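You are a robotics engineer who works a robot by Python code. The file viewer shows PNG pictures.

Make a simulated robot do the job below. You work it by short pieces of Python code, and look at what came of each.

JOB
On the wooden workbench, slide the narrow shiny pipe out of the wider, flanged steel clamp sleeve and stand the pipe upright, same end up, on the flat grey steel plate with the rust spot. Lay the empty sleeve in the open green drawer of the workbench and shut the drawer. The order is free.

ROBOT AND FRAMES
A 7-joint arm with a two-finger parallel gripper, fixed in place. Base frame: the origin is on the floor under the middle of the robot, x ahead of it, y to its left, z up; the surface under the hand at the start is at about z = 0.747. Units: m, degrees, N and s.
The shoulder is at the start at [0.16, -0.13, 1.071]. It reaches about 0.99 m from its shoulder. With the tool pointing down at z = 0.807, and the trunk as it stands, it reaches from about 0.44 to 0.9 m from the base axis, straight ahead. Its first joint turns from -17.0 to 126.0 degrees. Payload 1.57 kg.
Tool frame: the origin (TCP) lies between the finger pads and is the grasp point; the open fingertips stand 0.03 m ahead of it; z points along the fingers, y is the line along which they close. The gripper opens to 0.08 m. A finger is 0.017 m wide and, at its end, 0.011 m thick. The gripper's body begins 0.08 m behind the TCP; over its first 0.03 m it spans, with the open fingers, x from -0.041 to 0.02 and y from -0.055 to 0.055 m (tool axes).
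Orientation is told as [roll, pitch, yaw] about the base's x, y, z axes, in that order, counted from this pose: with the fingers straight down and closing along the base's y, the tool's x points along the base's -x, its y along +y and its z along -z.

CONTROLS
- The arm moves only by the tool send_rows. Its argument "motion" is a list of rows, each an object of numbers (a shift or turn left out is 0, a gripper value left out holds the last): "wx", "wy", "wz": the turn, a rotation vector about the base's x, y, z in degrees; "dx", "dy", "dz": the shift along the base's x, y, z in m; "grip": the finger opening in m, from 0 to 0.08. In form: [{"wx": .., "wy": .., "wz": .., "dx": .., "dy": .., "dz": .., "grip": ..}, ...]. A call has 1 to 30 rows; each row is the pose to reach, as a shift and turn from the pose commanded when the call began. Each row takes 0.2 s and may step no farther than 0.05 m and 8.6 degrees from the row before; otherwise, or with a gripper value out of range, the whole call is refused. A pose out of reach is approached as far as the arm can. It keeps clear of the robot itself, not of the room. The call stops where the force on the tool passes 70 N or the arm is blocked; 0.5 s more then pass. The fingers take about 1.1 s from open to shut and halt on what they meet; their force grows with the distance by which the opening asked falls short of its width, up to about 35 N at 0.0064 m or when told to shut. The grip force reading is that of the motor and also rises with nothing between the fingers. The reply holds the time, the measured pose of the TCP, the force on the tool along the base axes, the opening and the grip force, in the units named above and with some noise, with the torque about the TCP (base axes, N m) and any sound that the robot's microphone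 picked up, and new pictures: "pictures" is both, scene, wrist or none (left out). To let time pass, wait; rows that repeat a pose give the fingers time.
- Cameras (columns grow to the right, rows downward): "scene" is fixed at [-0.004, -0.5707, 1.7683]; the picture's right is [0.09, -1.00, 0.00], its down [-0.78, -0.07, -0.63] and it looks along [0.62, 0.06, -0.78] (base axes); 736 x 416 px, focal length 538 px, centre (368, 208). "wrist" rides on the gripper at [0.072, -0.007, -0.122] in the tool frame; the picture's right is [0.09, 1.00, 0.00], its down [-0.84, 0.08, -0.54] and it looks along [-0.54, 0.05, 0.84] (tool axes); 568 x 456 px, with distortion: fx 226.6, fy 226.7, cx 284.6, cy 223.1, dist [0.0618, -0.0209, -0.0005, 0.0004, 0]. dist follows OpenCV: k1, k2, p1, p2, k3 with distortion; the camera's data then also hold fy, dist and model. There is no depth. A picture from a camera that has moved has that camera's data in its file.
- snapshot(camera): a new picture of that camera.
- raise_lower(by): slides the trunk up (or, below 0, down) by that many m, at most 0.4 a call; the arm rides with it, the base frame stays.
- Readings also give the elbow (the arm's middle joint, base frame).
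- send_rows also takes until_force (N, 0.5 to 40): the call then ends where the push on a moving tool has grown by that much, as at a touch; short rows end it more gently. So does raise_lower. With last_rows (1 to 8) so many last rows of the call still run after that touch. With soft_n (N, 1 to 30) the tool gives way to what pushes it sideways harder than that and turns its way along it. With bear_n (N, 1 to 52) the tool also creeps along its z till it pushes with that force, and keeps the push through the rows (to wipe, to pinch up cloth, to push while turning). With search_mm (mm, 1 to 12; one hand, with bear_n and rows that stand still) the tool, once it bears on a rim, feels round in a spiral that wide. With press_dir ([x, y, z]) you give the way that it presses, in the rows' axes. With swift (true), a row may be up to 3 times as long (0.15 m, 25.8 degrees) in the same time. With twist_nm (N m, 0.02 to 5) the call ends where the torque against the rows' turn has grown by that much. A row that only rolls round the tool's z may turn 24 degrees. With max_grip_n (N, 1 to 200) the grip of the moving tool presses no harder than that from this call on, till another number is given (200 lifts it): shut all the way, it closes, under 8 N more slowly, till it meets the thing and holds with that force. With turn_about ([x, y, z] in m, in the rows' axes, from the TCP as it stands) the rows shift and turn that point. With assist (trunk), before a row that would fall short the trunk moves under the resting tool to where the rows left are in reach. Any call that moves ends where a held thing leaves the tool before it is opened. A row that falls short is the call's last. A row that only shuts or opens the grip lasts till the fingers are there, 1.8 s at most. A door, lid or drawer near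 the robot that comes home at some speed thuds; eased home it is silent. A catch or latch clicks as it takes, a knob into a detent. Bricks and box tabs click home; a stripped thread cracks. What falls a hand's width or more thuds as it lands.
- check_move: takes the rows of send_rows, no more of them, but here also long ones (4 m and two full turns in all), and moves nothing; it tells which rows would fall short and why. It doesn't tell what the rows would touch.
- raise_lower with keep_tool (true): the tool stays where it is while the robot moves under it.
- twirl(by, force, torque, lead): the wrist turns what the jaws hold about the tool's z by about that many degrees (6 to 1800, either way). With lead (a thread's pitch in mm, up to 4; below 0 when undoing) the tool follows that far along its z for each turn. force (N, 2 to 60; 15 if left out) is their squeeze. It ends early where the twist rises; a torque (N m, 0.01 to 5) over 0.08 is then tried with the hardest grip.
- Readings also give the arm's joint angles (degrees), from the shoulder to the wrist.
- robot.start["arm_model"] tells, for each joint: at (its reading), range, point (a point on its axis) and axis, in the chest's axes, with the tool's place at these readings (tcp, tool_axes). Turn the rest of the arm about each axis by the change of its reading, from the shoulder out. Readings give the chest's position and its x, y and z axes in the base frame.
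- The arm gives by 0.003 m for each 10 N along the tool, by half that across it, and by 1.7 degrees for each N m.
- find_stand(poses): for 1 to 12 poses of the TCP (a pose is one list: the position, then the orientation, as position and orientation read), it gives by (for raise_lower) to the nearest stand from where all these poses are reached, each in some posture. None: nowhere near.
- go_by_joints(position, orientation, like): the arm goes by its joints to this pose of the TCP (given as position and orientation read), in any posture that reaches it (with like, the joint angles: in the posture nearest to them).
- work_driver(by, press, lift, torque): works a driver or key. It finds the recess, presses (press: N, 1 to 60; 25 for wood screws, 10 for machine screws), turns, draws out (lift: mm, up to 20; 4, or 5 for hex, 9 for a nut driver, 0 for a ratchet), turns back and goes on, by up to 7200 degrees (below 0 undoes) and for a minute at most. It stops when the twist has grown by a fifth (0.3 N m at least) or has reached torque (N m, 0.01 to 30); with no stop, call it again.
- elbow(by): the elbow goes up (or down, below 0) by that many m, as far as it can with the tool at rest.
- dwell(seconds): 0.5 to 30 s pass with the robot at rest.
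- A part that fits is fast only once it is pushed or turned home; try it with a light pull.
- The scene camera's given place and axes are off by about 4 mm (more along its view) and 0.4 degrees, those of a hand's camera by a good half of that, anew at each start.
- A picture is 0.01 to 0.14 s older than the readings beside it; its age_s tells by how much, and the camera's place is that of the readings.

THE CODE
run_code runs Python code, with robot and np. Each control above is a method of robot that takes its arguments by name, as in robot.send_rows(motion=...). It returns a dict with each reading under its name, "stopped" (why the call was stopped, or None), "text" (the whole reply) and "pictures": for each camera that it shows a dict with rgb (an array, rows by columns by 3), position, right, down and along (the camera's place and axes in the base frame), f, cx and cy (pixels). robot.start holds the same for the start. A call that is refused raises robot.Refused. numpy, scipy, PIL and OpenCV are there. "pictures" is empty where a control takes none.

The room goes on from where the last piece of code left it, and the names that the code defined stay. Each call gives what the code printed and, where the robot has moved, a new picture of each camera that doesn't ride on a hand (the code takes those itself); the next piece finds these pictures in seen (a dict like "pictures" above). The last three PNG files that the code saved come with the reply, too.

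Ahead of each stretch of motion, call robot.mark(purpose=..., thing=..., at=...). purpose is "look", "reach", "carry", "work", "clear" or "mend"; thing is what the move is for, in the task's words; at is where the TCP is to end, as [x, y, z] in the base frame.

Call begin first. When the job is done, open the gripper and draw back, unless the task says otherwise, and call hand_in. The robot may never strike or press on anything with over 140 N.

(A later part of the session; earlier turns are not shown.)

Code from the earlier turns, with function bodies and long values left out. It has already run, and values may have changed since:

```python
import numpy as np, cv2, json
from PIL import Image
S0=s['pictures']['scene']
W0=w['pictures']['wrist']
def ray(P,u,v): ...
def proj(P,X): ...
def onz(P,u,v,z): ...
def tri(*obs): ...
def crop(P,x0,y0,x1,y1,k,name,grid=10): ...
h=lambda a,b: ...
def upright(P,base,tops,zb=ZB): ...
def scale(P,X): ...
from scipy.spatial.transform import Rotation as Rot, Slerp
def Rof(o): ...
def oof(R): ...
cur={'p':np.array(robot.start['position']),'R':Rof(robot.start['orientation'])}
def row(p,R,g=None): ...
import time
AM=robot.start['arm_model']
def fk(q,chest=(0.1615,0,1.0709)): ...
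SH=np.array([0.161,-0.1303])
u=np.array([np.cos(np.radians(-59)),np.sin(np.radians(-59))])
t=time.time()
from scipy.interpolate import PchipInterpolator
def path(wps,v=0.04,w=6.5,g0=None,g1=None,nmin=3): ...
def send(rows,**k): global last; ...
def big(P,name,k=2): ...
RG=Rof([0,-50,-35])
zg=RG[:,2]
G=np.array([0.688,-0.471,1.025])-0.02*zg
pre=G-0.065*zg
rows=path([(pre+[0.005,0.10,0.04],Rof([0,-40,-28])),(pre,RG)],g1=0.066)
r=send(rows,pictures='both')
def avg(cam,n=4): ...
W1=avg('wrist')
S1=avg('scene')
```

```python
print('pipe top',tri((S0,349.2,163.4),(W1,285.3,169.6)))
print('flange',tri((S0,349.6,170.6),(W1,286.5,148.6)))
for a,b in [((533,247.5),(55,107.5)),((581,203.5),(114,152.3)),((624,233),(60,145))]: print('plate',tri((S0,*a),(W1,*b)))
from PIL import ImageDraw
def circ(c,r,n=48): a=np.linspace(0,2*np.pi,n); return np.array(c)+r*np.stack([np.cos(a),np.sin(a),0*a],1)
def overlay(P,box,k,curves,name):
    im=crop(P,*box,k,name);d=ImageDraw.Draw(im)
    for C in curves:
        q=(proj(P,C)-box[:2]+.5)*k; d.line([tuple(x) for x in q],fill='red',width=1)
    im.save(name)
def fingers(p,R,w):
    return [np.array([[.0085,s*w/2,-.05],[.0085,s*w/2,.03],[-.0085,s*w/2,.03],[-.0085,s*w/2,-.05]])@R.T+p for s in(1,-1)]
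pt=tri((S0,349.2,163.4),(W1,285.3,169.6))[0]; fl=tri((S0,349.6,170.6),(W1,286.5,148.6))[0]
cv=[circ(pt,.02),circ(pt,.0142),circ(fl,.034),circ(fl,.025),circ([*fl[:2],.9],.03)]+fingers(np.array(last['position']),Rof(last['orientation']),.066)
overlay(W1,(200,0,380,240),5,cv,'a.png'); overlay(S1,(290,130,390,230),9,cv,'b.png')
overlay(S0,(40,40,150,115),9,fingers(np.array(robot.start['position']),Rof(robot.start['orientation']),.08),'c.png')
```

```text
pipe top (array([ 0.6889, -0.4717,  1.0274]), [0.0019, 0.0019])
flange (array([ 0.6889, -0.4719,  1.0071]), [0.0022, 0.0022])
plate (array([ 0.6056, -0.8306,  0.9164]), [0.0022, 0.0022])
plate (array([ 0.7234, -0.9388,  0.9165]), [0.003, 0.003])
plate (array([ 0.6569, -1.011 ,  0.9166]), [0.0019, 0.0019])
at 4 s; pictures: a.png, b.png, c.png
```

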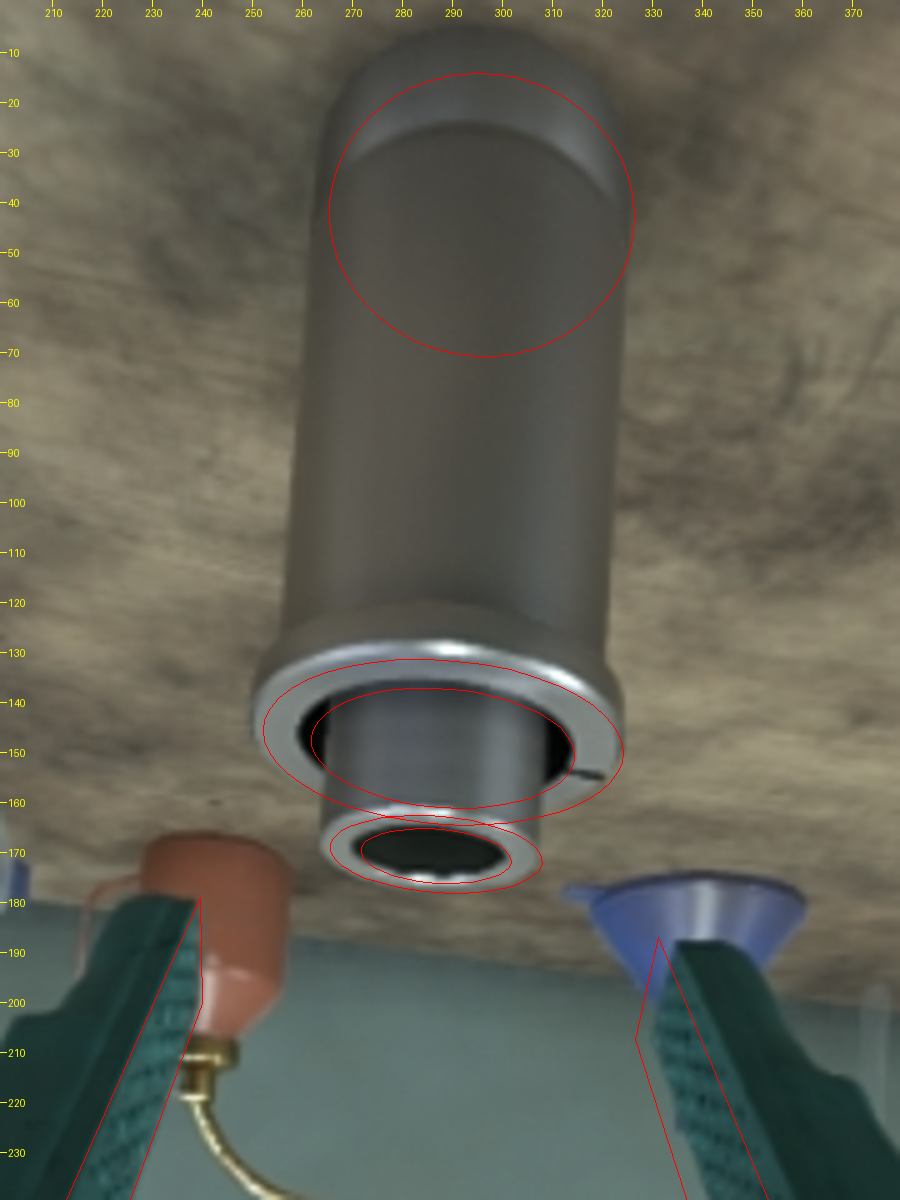

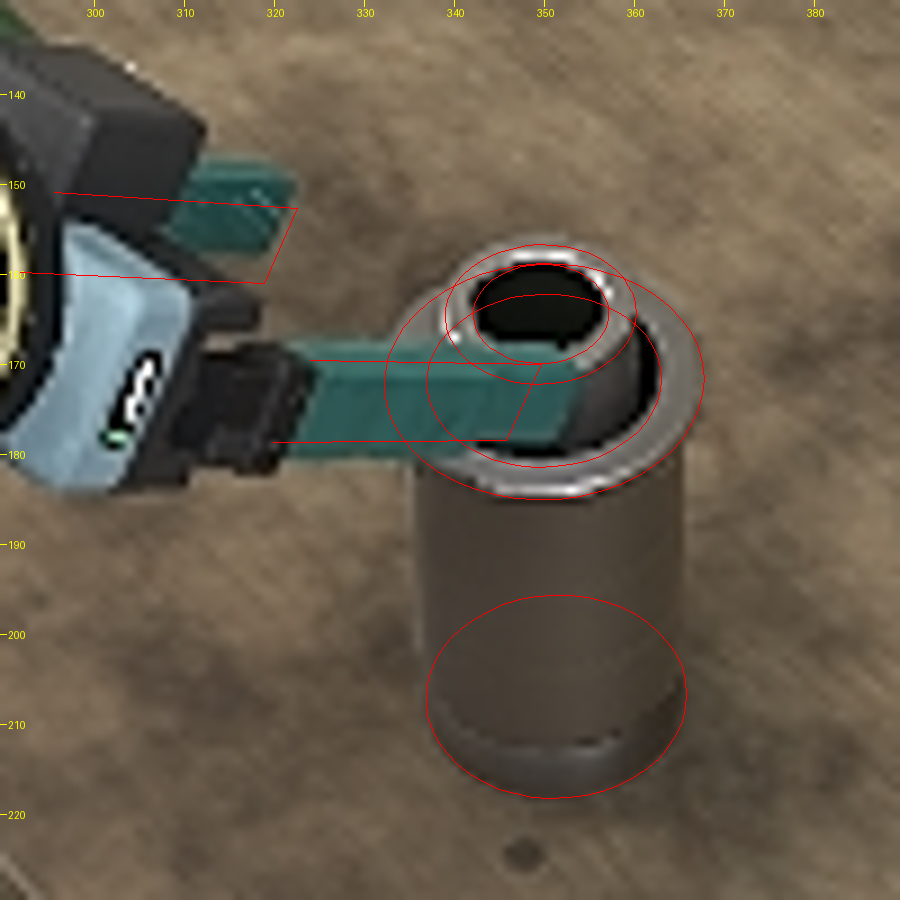

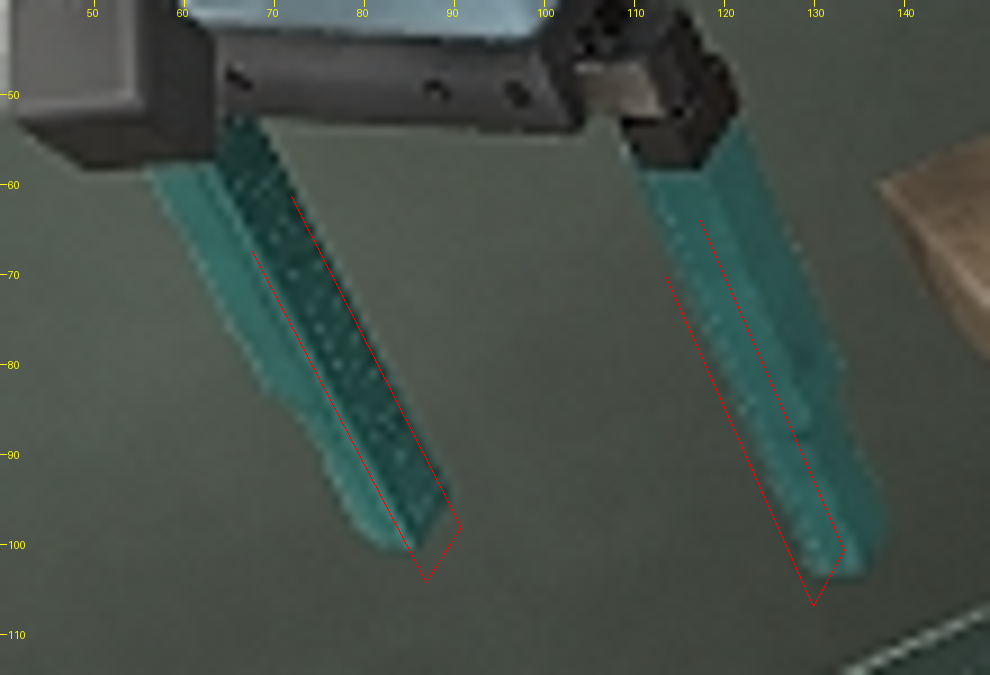

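```python
from scipy.optimize import least_squares
def adj(P,x):
    Q=dict(P);M=np.stack([P['right'],P['down'],P['along']],1)
    Q['position']=P['position']+M@x[:3]; M2=M@Rot.from_rotvec(x[3:6]).as_matrix()
    Q['right'],Q['down'],Q['along']=M2.T; return Q
cams={'S':S0,'W0':W0,'W1':W1}
T0=(np.array(robot.start['position']),Rof(robot.start['orientation']));T1=(np.array(last['position']),Rof(last['orientation']))
tips=[('W1',T1,.066,1,-1,(238.8,179.5)),('W1',T1,.066,1,1,(334.5,187.7)),('W1',T1,.066,-1,1,(330.2,207.5)),
('S',T0,.0798,1,1,(85.8,100.7)),('S',T0,.0798,-1,1,(89.8,94.5)),('S',T0,.0798,1,-1,(129.2,103.3)),('S',T1,.066,-1,1,(322.3,149.5)),('S',T1,.066,1,1,(318.8,157.6))]
pts=[('b',[('S',263.7,185.6),('W0',121.8,121.5)]),('b',[('S',320.8,113.4),('W0',*h(225,486))]),('b',[('S',*h(316,147)),('W0',*h(632,583))]),('b',[('S',*h(364,148)),('W0',*h(582,583))]),
('b',[('S',214.5,125.5),('W0',231.3,225)]),('b',[('S',199.5,98.3),('W0',*h(524,523))]),
('f',[('S',533,247.5),('W1',55,107.5)]),('f',[('S',581,203.5),('W1',114,152.3)]),('f',[('S',624,233),('W1',60,145)]),
('d',[('S',162.4,221.7),('W0',294.2,120.3)]),('d',[('S',217.8,190.4),('W0',245,165.5)]),
('f',[('S',41.5,145),('W0',436.5,204.3)]),('f',[('S',48,141.5),('W0',428.7,208.3)])]
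rims=[('W1',0,[(263.5,168.5),(307.3,171),(284,160.5),(286,177),(270,162.6),(300,163.7)]),('W1',1,[(250,144),(323.6,149),(286,127.4),(260,133),(310,133)]),
('W1',2,[(294,4.6),(270,14),(316,14.5),(265,23),(323,24)]),
('S',0,[(338.3,164),(360,163.5),(349,155.5),(349,171.6)]),('S',1,[(331.3,172),(367.7,171),(349.5,184.3)]),('S',2,[(351,218),(337,209),(365.6,207),(341,215),(361,214.5)])]
X0=[tri(*[(cams[c],u_,v_) for c,u_,v_ in o])[0] for k,o in pts]
def res(x):
    C={k:adj(P,x[:6] if k=='S' else x[6:12]) for k,P in cams.items()}
    r=list(x[:6]/[.003,.003,.006,.005,.005,.005])+list(x[6:12]/[.0017,.0017,.003,.003,.003,.003])
    zb,dw,cx,cy=x[12:16];zs=[x[16],x[17],zb];rs=x[18:21];r.append(dw/.002)
    for c,(p,R),w,sx,sy,uv in tips: r+=list((proj(C[c],p+R@[sx*.0085,sy*(w+dw)/2,.03])[0]-uv)/.7)
    for i,(k,o) in enumerate(pts):
        X=x[21+3*i:24+3*i]
        for c,u_,v_ in o:r+=list((proj(C[c],X)[0]-[u_,v_])/.6)
        if k=='b':r.append((X[2]-zb)/.0005)
        if k=='d':r.append((X[2]-.747)/.01)
    for c,j,L in rims:
        for uv in L:
            X=onz(C[c],*uv,zs[j]); r.append((np.hypot(X[0]-cx,X[1]-cy)-rs[j])/.0015)
    return np.array(r)
sol=least_squares(res,np.r_[np.zeros(12),.9,0,.689,-.472,1.027,1.007,.02,.035,.03,np.ravel(X0)],x_scale=.001)
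x=sol.x;np.set_printoptions(precision=4,suppress=True)
sd=np.sqrt(np.diag(np.linalg.inv(sol.jac.T@sol.jac)))
print(x[:6],x[6:12]);print(x[12:21]);print(sd[12:21]);print(x[21:].reshape(-1,3));print(np.sqrt(np.mean(sol.fun**2)),sol.fun.round(1))
XS,XW=x[:6].copy(),x[6:12].copy()
```

```text
[ 0.0013  0.0015  0.0037 -0.0037 -0.0019 -0.0012] [-0.001  -0.0007  0.0018 -0.0009 -0.001   0.0026]
[ 0.8987  0.002   0.6832 -0.4711  1.028   1.0075  0.0203  0.034   0.0297]
[0.0014 0.0006 0.0013 0.0009 0.0007 0.001  0.0005 0.0007 0.0009]
[[ 0.7214 -0.2802  0.8987]
 [ 0.9595 -0.367   0.8987]
 [ 1.0713  0.0729  0.8986]
 [ 1.0764  0.0117  0.8986]
 [ 0.8942 -0.1255  0.8987]
 [ 0.9856 -0.0622  0.8986]
 [ 0.6041 -0.8296  0.9146]
 [ 0.7206 -0.9363  0.9152]
 [ 0.655  -1.0088  0.9147]
 [ 0.716  -0.0144  0.747 ]
 [ 0.8231 -0.1195  0.7479]
 [ 0.8334  0.2874  0.8568]
 [ 0.8411  0.2721  0.8622]]
0.3480941011381731 [ 0.4  0.5  0.6 -0.7 -0.4 -0.2 -0.6 -0.4  0.6 -0.3 -0.3  0.9  1.   0.5
 -0.4  0.1 -0.6 -0.6  0.7  0.  -0.1 -0.1  0.   1.   0.2  0.  -0.2 -0.2
  0.1  0.   0.6  0.   0.3  0.1  0.1 -0.   0.1 -0.1  0.  -0.4  0.2 -0.4
  0.3 -0.  -0.6 -0.4 -0.6 -0.1 -0.1 -0.   0.1 -0.   0.1  0.  -0.3  0.2
 -0.3  0.2 -0.1  0.  -0.2 -0.  -0.1 -0.   0.7  0.3  0.5  0.  -0.1 -0.1
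 -0.1  0.2 -0.1  0.2 -0.1  0.   0.3 -0.3  0.3 -0.3  0.1 -0.1 -0.  -0.1
 -0.   0.1  0.   0.1  0.  -0.2  0.   0.3 -0.  -0.7  0.1 -0.3 -0.2  0.5
 -1.   0.1  0.1  0.6 -0.6  0.4 -0.4  0.2 -0.1  0.1  0.4  0.5  0.3  0.1
  0.1 -0.2  0.2  0.  -0.2]
at 4 s; pictures: none, as the robot has not moved
```

```python
ZB=0.8987; C=np.array([0.6832,-0.4711]); ug=np.array([np.cos(np.radians(-35)),np.sin(np.radians(-35))])
G=np.array([*(C-0.013*ug),1.0367])
robot.mark(purpose='reach',thing='narrow shiny pipe',at=list(map(float,G)))
r=send(path([(G,RG)],v=0.02),pictures='both')
W2=adj(avg('wrist'),XW);S2=adj(avg('scene'),XS)
cv=[circ([*C,1.028],.0203),circ([*C,1.0075],.034)]+fingers(np.array(last['position']),Rof(last['orientation']),.068)
overlay(W2,(200,110,380,260),6,cv,'a.png'); overlay(S2,(300,130,400,230),8,cv,'b.png')
```

```text
stopped: None
time: 5.2
position: [0.6725, -0.4645, 1.038]
orientation: [0.0, -49.9, -35.2]
wrist_force: [-1.3, 0.4, 0.6]
moment: [-0.02, -0.04, 0.02]
gripper_width: 0.066
gripper_force: 0.0
joint angles: [15.5, 22.1, -20.2, 119.2, -22.1, -10.9, 28.1]
elbow: [0.3331, -0.1944, 1.4294]
joints allow a turn about the tool's z of: [300.0, -250.0]
trunk travel left (down, up): [-0.646, 0.144]
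chest position: [0.1598, 0.0001, 1.0706]
chest axes: [[1.0, 0.0, -0.0005], [0.0, 1.0, 0.0001], [0.0005, -0.0001, 1.0]]
cmd [ 0.6726 -0.4636  1.0367] [  0. -50. -35.]
at 5 s; pictures: scene, a.png, b.png
```

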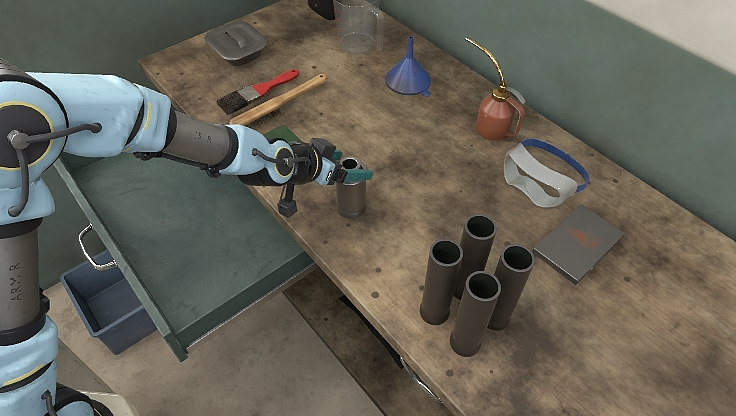

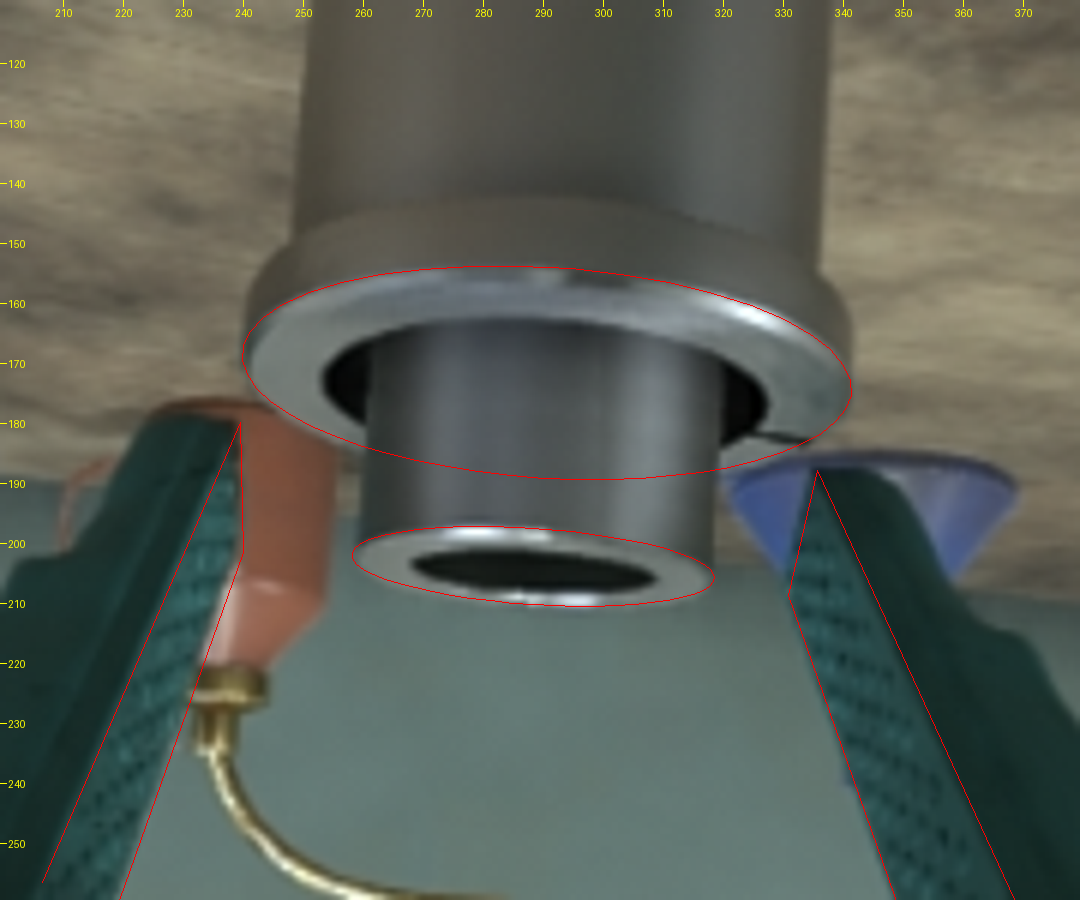

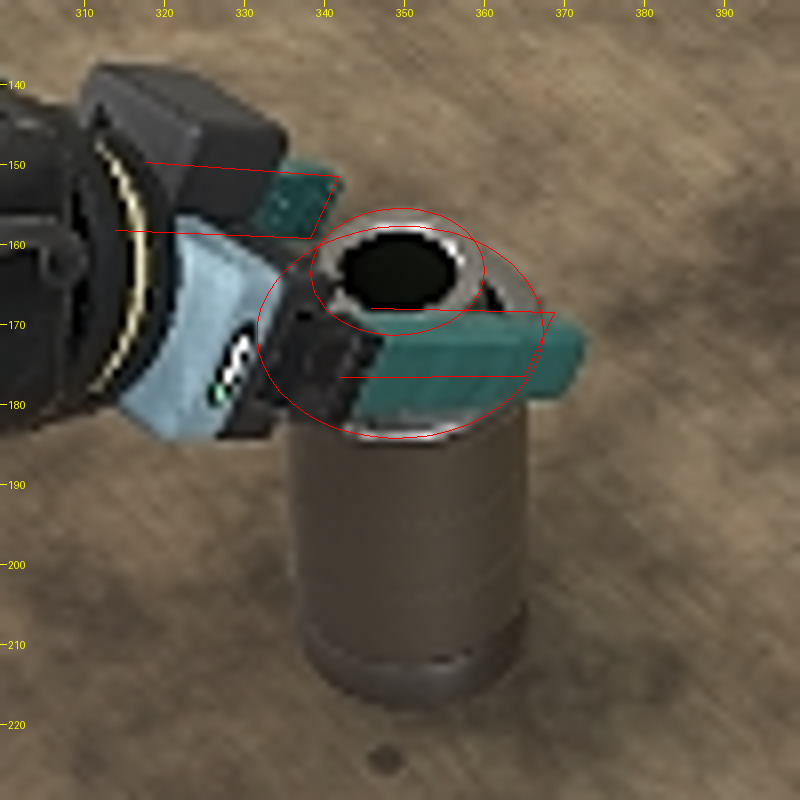

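```python
G2=cur['p']+0.001*RG[:,1]+[0,0,-0.002]
robot.mark(purpose='reach',thing='narrow shiny pipe',at=list(map(float,G2)))
r=send([row(G2,RG,0.052),row(G2,RG,0.0)],pictures='wrist')
W3=adj(r['pictures']['wrist'],XW)
cv=[circ([*C,1.028],.0203),circ([*C,1.0075],.034)]
overlay(W3,(200,110,380,260),6,cv,'a.png')
```

```text
stopped: None
time: 6.4
position: [0.6738, -0.4642, 1.0374]
orientation: [-0.2, -50.0, -35.1]
wrist_force: [0.1, 0.6, 2.5]
moment: [-0.02, -0.05, 0.01]
gripper_width: 0.0393
gripper_force: 34.9
joint angles: [14.8, 22.3, -20.8, 119.2, -21.6, -11.2, 27.7]
elbow: [0.3376, -0.1907, 1.431]
joints allow a turn about the tool's z of: [300.0, -250.0]
trunk travel left (down, up): [-0.646, 0.144]
chest position: [0.1598, 0.0002, 1.0706]
chest axes: [[1.0, 0.0, -0.0005], [0.0, 1.0, 0.0], [0.0005, 0.0, 1.0]]
cmd [ 0.6731 -0.4628  1.0347] [  0. -50. -35.]
at 6 s; pictures: scene, a.png
```

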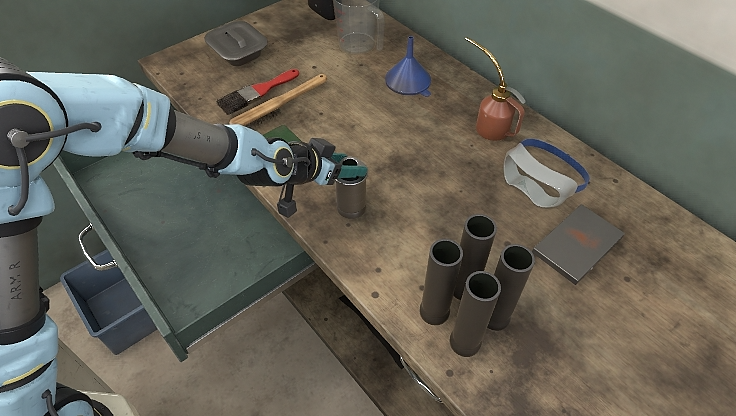

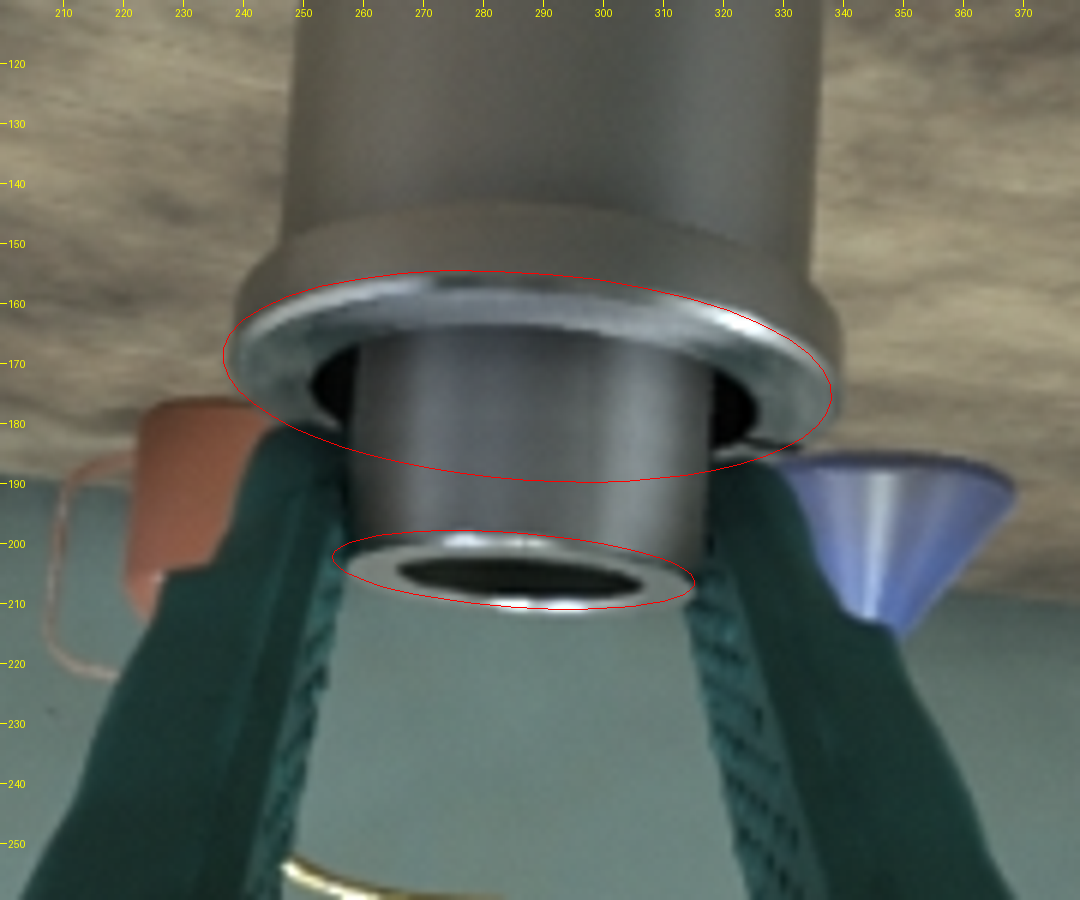

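```python
TG=(np.array(last['position']),Rof(last['orientation']))
robot.mark(purpose='work',thing='narrow shiny pipe',at=list(map(float,cur['p']+[0,0,0.135])))
r=robot.raise_lower(by=0.03);last=r;print(r['stopped'],r['text']);cur['p']=cur['p']+[0,0,0.03]
W4=adj(avg('wrist',2),XW)
overlay(W4,(180,0,400,260),4,[circ([*C,1.058],.0203),circ([*C,1.0075],.034)],'a.png')
```

```text
None time: 7.5
position: [0.6721, -0.4648, 1.0658]
orientation: [0.2, -49.9, -35.5]
wrist_force: [-0.8, 0.1, -6.4]
moment: [0.06, 0.07, 0.08]
gripper_width: 0.0393
gripper_force: 35.2
joint angles: [16.3, 22.2, -19.2, 119.3, -19.9, -11.2, 25.9]
elbow: [0.3356, -0.1928, 1.4624]
trunk travel left (down, up): [-0.676, 0.114]
chest position: [0.1606, 0.0009, 1.1001]
chest axes: [[1.0, 0.0, -0.0006], [0.0, 1.0, 0.0002], [0.0006, -0.0002, 1.0]]
at 7 s; pictures: scene, a.png
```

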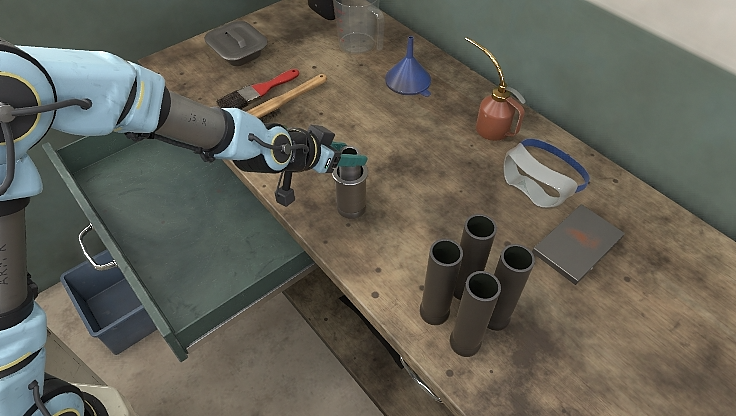

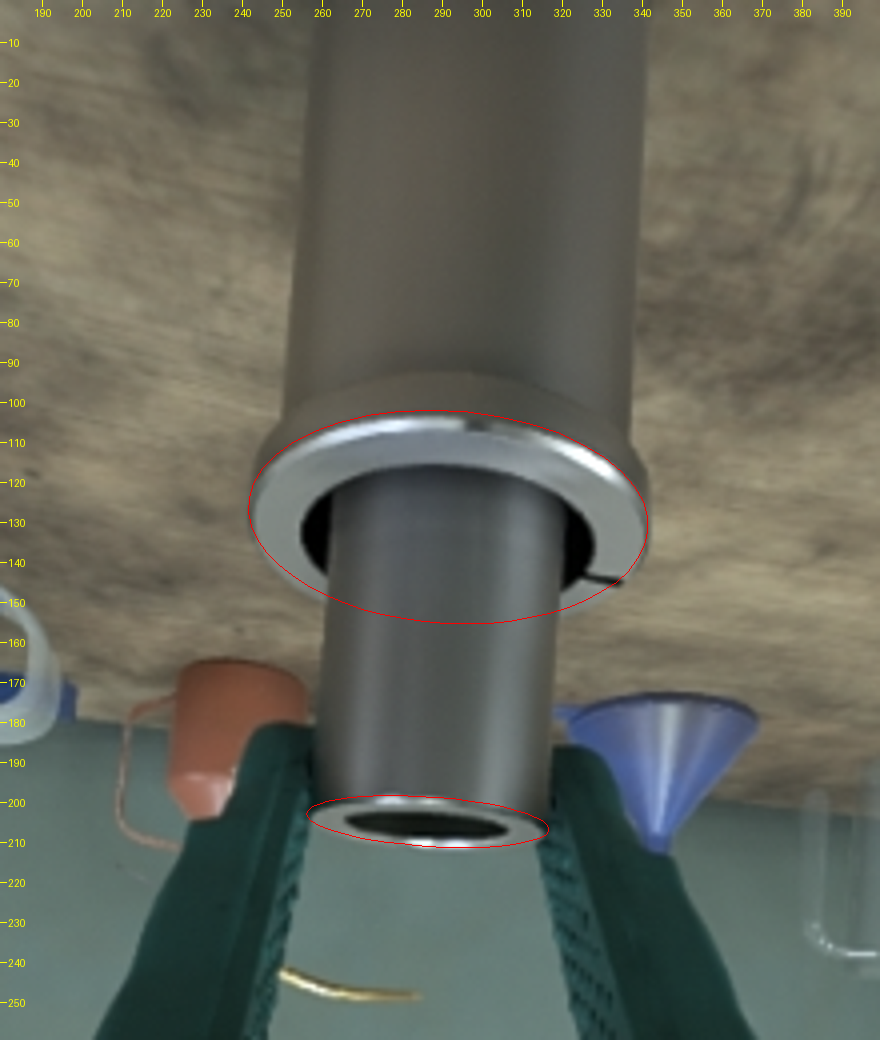

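```python
r=robot.raise_lower(by=0.102);last=r;print(r['stopped'],r['text']);cur['p']=cur['p']+[0,0,0.102]
W5=adj(avg('wrist',3),XW);S5=adj(avg('scene',3),XS)
ptool=TG[1].T@(np.array([*C,1.028])-TG[0]); btool=TG[1].T@(np.array([*C,ZB])-TG[0])
def pipe_now():
    p,R=np.array(last['position']),Rof(last['orientation']);return p+R@ptool,p+R@btool
a,b=pipe_now();print(a,b)
cv=[circ(a,.0203),circ(b,.0203),circ([*C,1.0075],.034)]
overlay(W5,(180,0,400,260),4,cv,'a.png');overlay(S5,(290,90,400,230),7,cv,'b.png')
SA=adj(S0,XS)
pl=np.array([onz(SA,*p,0.9148) for p in [(533,247.5),(581,203.5),(624,233),(577.5,280)]]);print(pl,pl.mean(0))
tubes=[onz(SA,*h(*t),1.089) for t in [(891,503),(966,570),(1035,515),(960,453)]];print(tubes)
```

```text
None time: 9.3
position: [0.674, -0.4636, 1.1674]
orientation: [0.3, -50.0, -35.4]
wrist_force: [-1.0, -0.2, -5.1]
moment: [0.04, 0.04, 0.02]
gripper_width: 0.0393
gripper_force: 35.4
joint angles: [15.8, 22.3, -19.6, 119.3, -20.2, -11.3, 26.3]
elbow: [0.3343, -0.1928, 1.5607]
trunk travel left (down, up): [-0.778, 0.012]
chest position: [0.1594, 0.0003, 1.2032]
chest axes: [[1.0, 0.0, -0.0007], [0.0, 1.0, 0.0002], [0.0007, -0.0002, 1.0]]
[ 0.6834 -0.4704  1.158 ] [ 0.6839 -0.4699  1.0287]
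[[ 0.6036 -0.8294  0.9148]
 [ 0.722  -0.9366  0.9148]
 [ 0.6547 -1.0087  0.9148]
 [ 0.5388 -0.9033  0.9148]] [ 0.6298 -0.9195  0.9148]
[array([ 0.46  , -0.6444,  1.089 ]), array([ 0.4069, -0.6985,  1.089 ]), array([ 0.4593, -0.7515,  1.089 ]), array([ 0.5121, -0.6977,  1.089 ])]
at 9 s; pictures: scene, a.png, b.png
```

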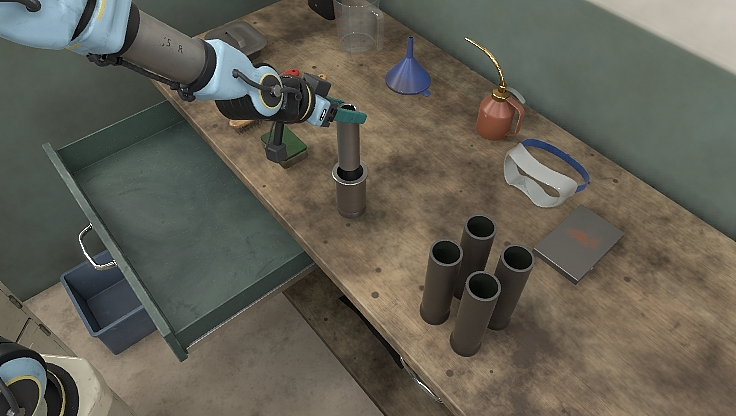

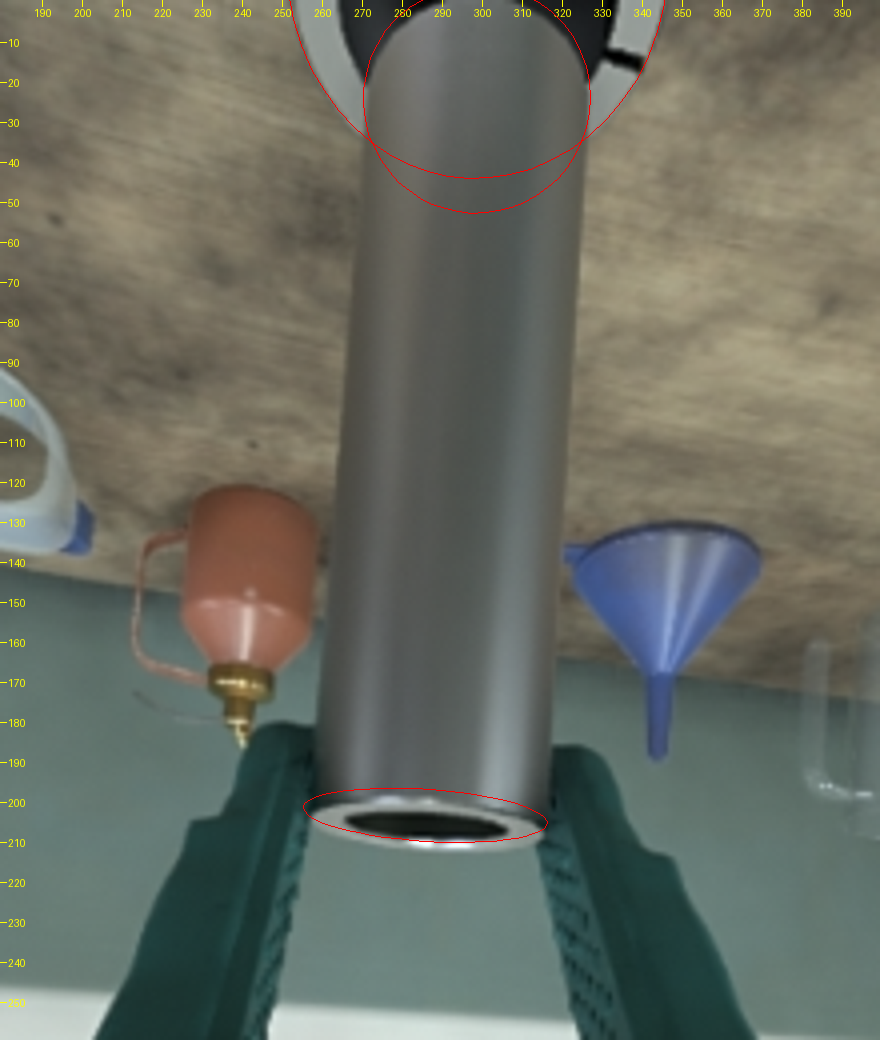

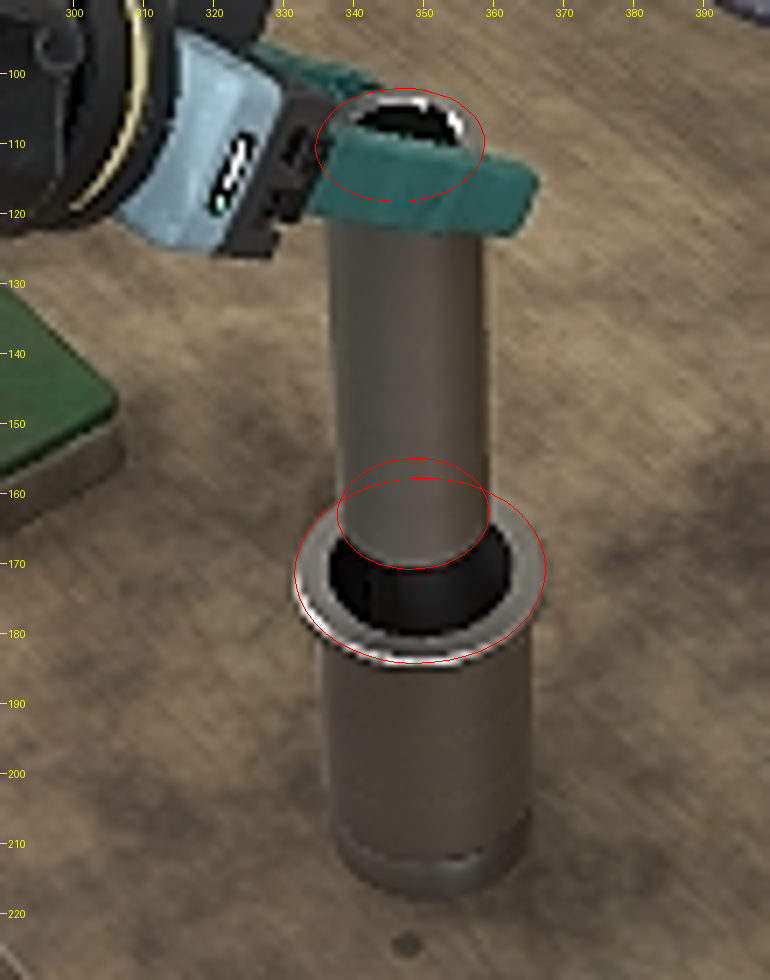

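```python
p,R=np.array(last['position']),Rof(last['orientation'])
_,_,J=fk(last['joint angles'],np.array(last['chest position']))
def ring(c,ax,r):
    ax=ax/np.linalg.norm(ax);a=np.cross(ax,[0,0,1]);a/=np.linalg.norm(a);b=np.cross(ax,a);t=np.linspace(0,2*np.pi,40)[:,None];return c+r*(np.cos(t)*a+np.sin(t)*b)
fa=(J[5]-J[4])/np.linalg.norm(J[5]-J[4])
cam=p+R@[0.079,-0.007,-0.133]
cv=[np.array([J[3],J[4],J[5],J[6],p]),ring(J[5],R[:,2],.05),ring(J[5]-.06*fa,fa,.05),ring(J[5]-.15*fa,fa,.05),ring(cam,cam-SA['position'],.022)]
overlay(S5,(90,0,380,180),4,cv,'a.png')
PC=np.array([0.630,-0.920]); RP=Rof([0,-50,-63])
PP=np.array([*PC,0.9148])-RP@btool; print(PP)
wps=[([0.668,-0.70,1.170],Rof([0,-50,-49])),([*(PP[:2]+[0.008,0.02]),1.148],Rof([0,-50,-61.5])),([*PP[:2],1.11],RP),(PP+[0,0,0.016],RP)]
rows=path(wps,v=0.032);print(len(rows),robot.check_move(motion=rows+[row(PP-[0,0,.01],RP)])['text'])
def tubedist(X):
    return min(np.hypot(max(np.linalg.norm(X[:2]-t[:2])-.03,0),max(X[2]-1.09,0)) for t in tubes)
def poses(rows):
    for e in rows: yield cur['p']+[e['dx'],e['dy'],e['dz']],Rot.from_rotvec([e['wx'],e['wy'],e['wz']],degrees=True).as_matrix()@cur['R']
for p,R in poses(rows+[row(PP,RP)]):
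    print(p,round(tubedist(p+R@[0.079,-0.007,-0.133])-.022,3),round(tubedist(p-.225*R[:,2]),3),round(tubedist(p+R@btool)-.02,3))
```

```text
[ 0.6246 -0.9097  1.0535]
19 every row is in reach
[ 0.6731 -0.4731  1.1671] 0.237 0.335 0.227
[ 0.673  -0.4935  1.1678] 0.223 0.324 0.211
[ 0.6727 -0.524   1.1686] 0.202 0.307 0.188
[ 0.6723 -0.5545  1.1692] 0.182 0.292 0.167
[ 0.6717 -0.5848  1.1696] 0.163 0.278 0.148
[ 0.6709 -0.6151  1.1698] 0.146 0.266 0.133
[ 0.67   -0.6453  1.17  ] 0.132 0.256 0.122
[ 0.669  -0.6753  1.17  ] 0.121 0.247 0.115
[ 0.6677 -0.7054  1.17  ] 0.113 0.241 0.114
[ 0.6649 -0.7373  1.1693] 0.099 0.236 0.117
[ 0.6601 -0.7707  1.1676] 0.087 0.228 0.126
[ 0.6539 -0.804   1.1649] 0.08 0.221 0.138
[ 0.6471 -0.8353  1.161 ] 0.076 0.216 0.154
[ 0.6402 -0.8631  1.1559] 0.073 0.211 0.171
[ 0.6339 -0.8855  1.1496] 0.072 0.206 0.181
[ 0.6272 -0.9037  1.1311] 0.063 0.189 0.188
[ 0.6246 -0.9097  1.1003] 0.045 0.159 0.19
[ 0.6246 -0.9097  1.0801] 0.037 0.14 0.19
[ 0.6246 -0.9097  1.0695] 0.035 0.13 0.19
[ 0.6246 -0.9097  1.0535] 0.035 0.115 0.19
at 9 s; pictures: scene, a.png
```

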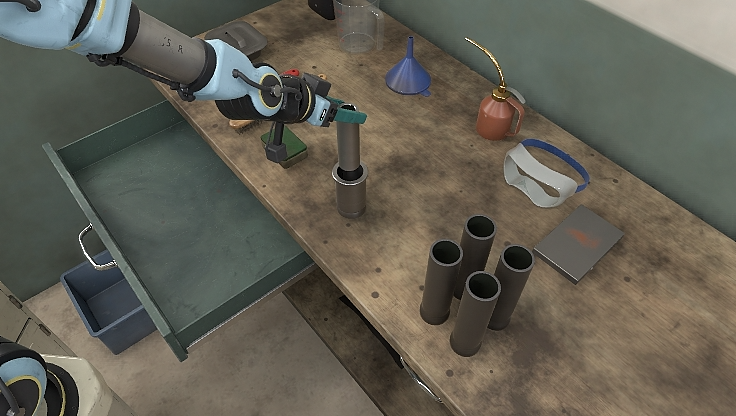

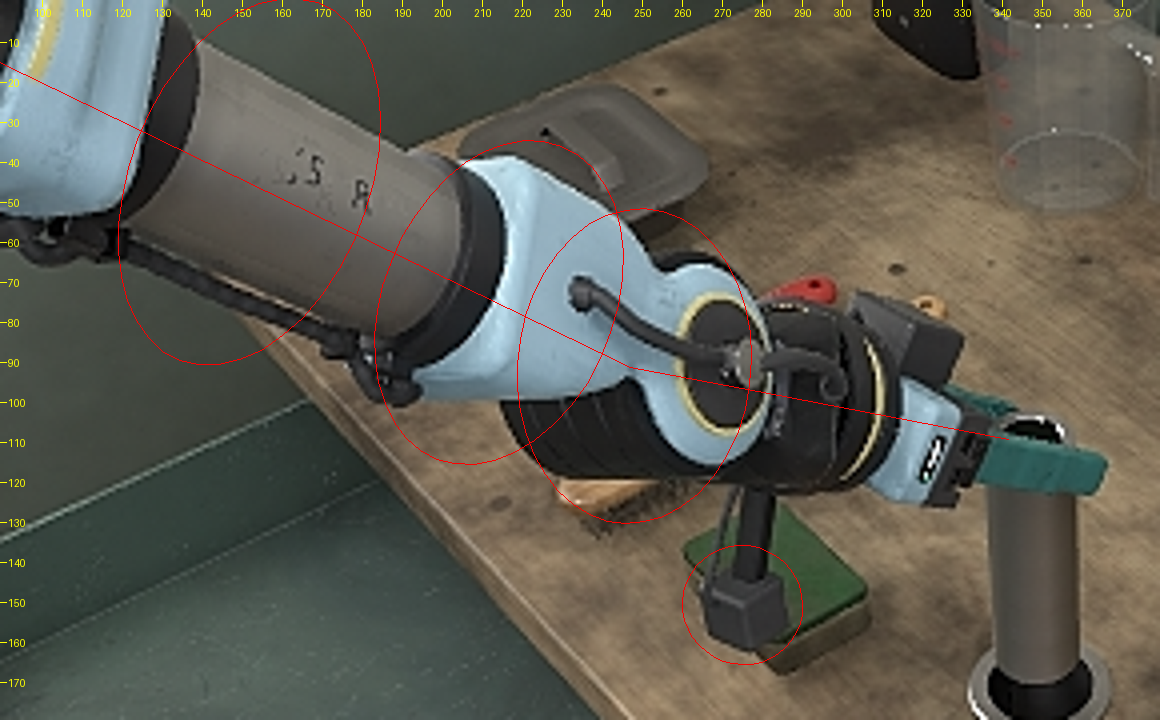

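```python
robot.mark(purpose='carry',thing='narrow shiny pipe',at=list(map(float,PP)))
r=send(rows)
W6=adj(avg('wrist',3),XW);S6=adj(avg('scene',3),XS)
a,b=pipe_now();print(a,b)
cv=[circ(a,.0203),circ(b,.0203),np.r_[pl,pl[:1]]]
overlay(W6,(170,0,420,260),4,cv,'a.png');overlay(S6,(420,130,660,310),5,cv,'b.png')
```

```text
stopped: None
time: 14.2
position: [0.625, -0.9106, 1.0707]
orientation: [0.4, -50.1, -63.4]
wrist_force: [0.6, -0.2, -7.1]
moment: [0.05, 0.02, -0.02]
gripper_width: 0.0393
gripper_force: 34.7
joint angles: [61.9, 69.0, 10.3, 43.0, -29.8, 19.8, 24.2]
elbow: [0.3498, -0.4683, 1.3131]
joints allow a turn about the tool's z of: [190.0, -210.0]
trunk travel left (down, up): [-0.778, 0.012]
chest position: [0.1606, -0.0012, 1.2026]
chest axes: [[1.0, 0.0, -0.0007], [0.0, 1.0, 0.0009], [0.0007, -0.0009, 1.0]]
cmd [ 0.6246 -0.9097  1.0695] [  0. -50. -63.]
[ 0.6302 -0.9211  1.0613] [ 0.631  -0.9209  0.932 ]
at 14 s; pictures: scene, a.png, b.png
```

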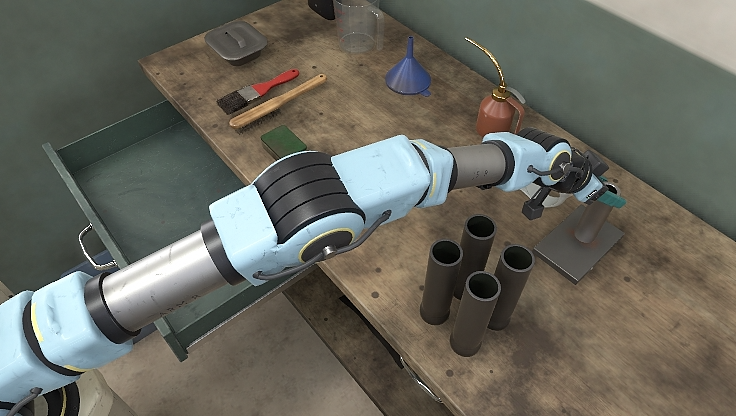

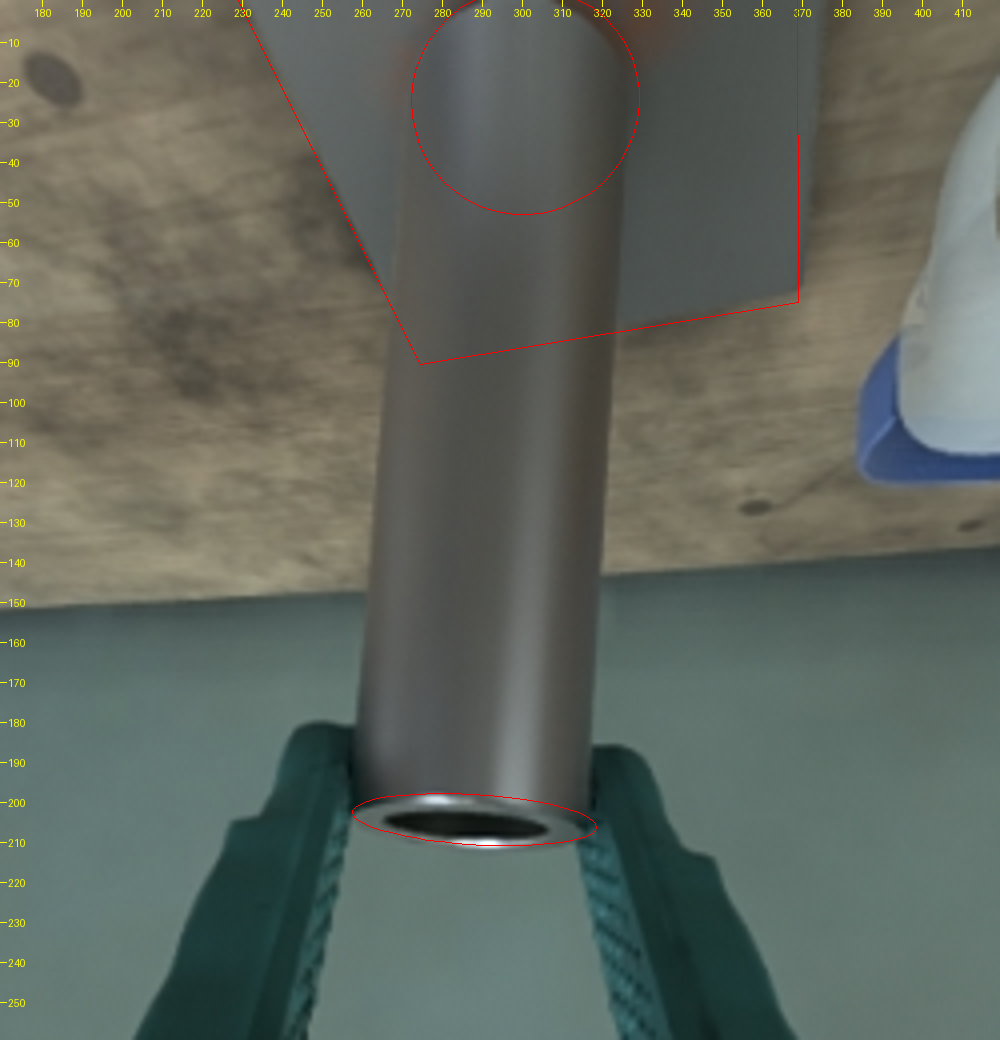

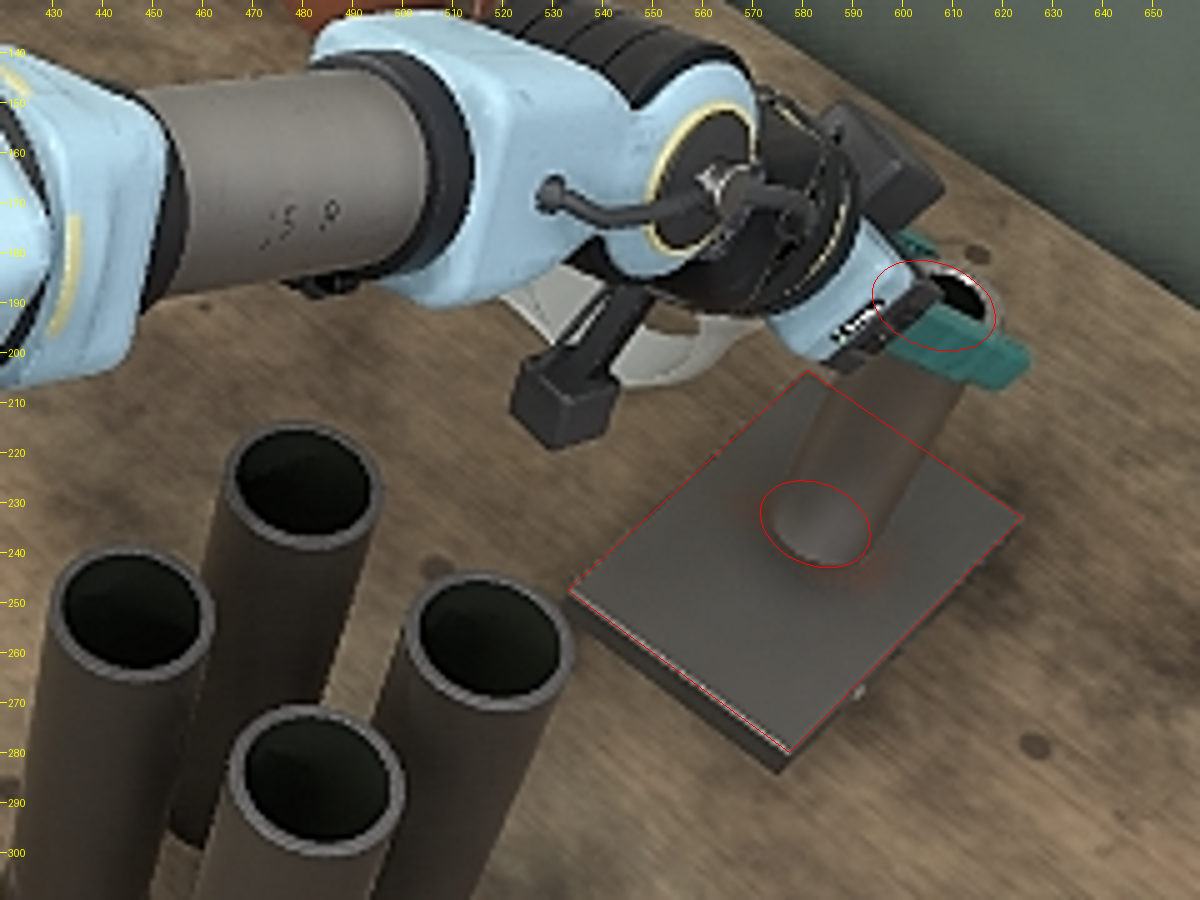

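```python
robot.mark(purpose='carry',thing='narrow shiny pipe',at=list(map(float,PP)))
dz=[.004,.008,.011,.0135,.0155,.017,.0185,.020,.0215,.023,.0245]
r=send([{'dz':-d} for d in dz],until_force=5,pictures='both')
a,b=pipe_now();print(a,b)
cv=[circ(a,.0203),circ(b,.0203),np.r_[pl,pl[:1]]]
overlay(adj(avg('scene',3),XS),(500,160,660,310),6,cv,'b.png');big(r['pictures']['wrist'],'w.png')
```

```text
stopped: stopped in row 10: the force on the tool changed by as much as was asked; the commanded pose now lies on the row's line, as far along as the tool got
time: 16.8
position: [0.6242, -0.911, 1.053]
orientation: [0.3, -50.2, -63.3]
wrist_force: [0.8, -0.5, -4.3]
moment: [0.03, 0.01, 0.02]
gripper_width: 0.0393
gripper_force: 34.6
joint angles: [61.5, 70.0, 8.9, 43.7, -29.9, 17.9, 25.3]
elbow: [0.351, -0.4709, 1.3058]
joints allow a turn about the tool's z of: [190.0, -210.0]
trunk travel left (down, up): [-0.778, 0.012]
chest position: [0.1605, -0.0011, 1.2026]
chest axes: [[1.0, 0.0, -0.0006], [0.0, 1.0, 0.0009], [0.0006, -0.0009, 1.0]]
stopped in row 10: the force on the tool changed by as much as was asked; the commanded pose now lies on the row's line, as far along as the tool got
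cmd [ 0.6242 -0.911   1.053 ] [  0.3 -50.2 -63.3]
[ 0.6294 -0.9215  1.0436] [ 0.6302 -0.9216  0.9143]
at 17 s; pictures: scene, b.png, w.png
```

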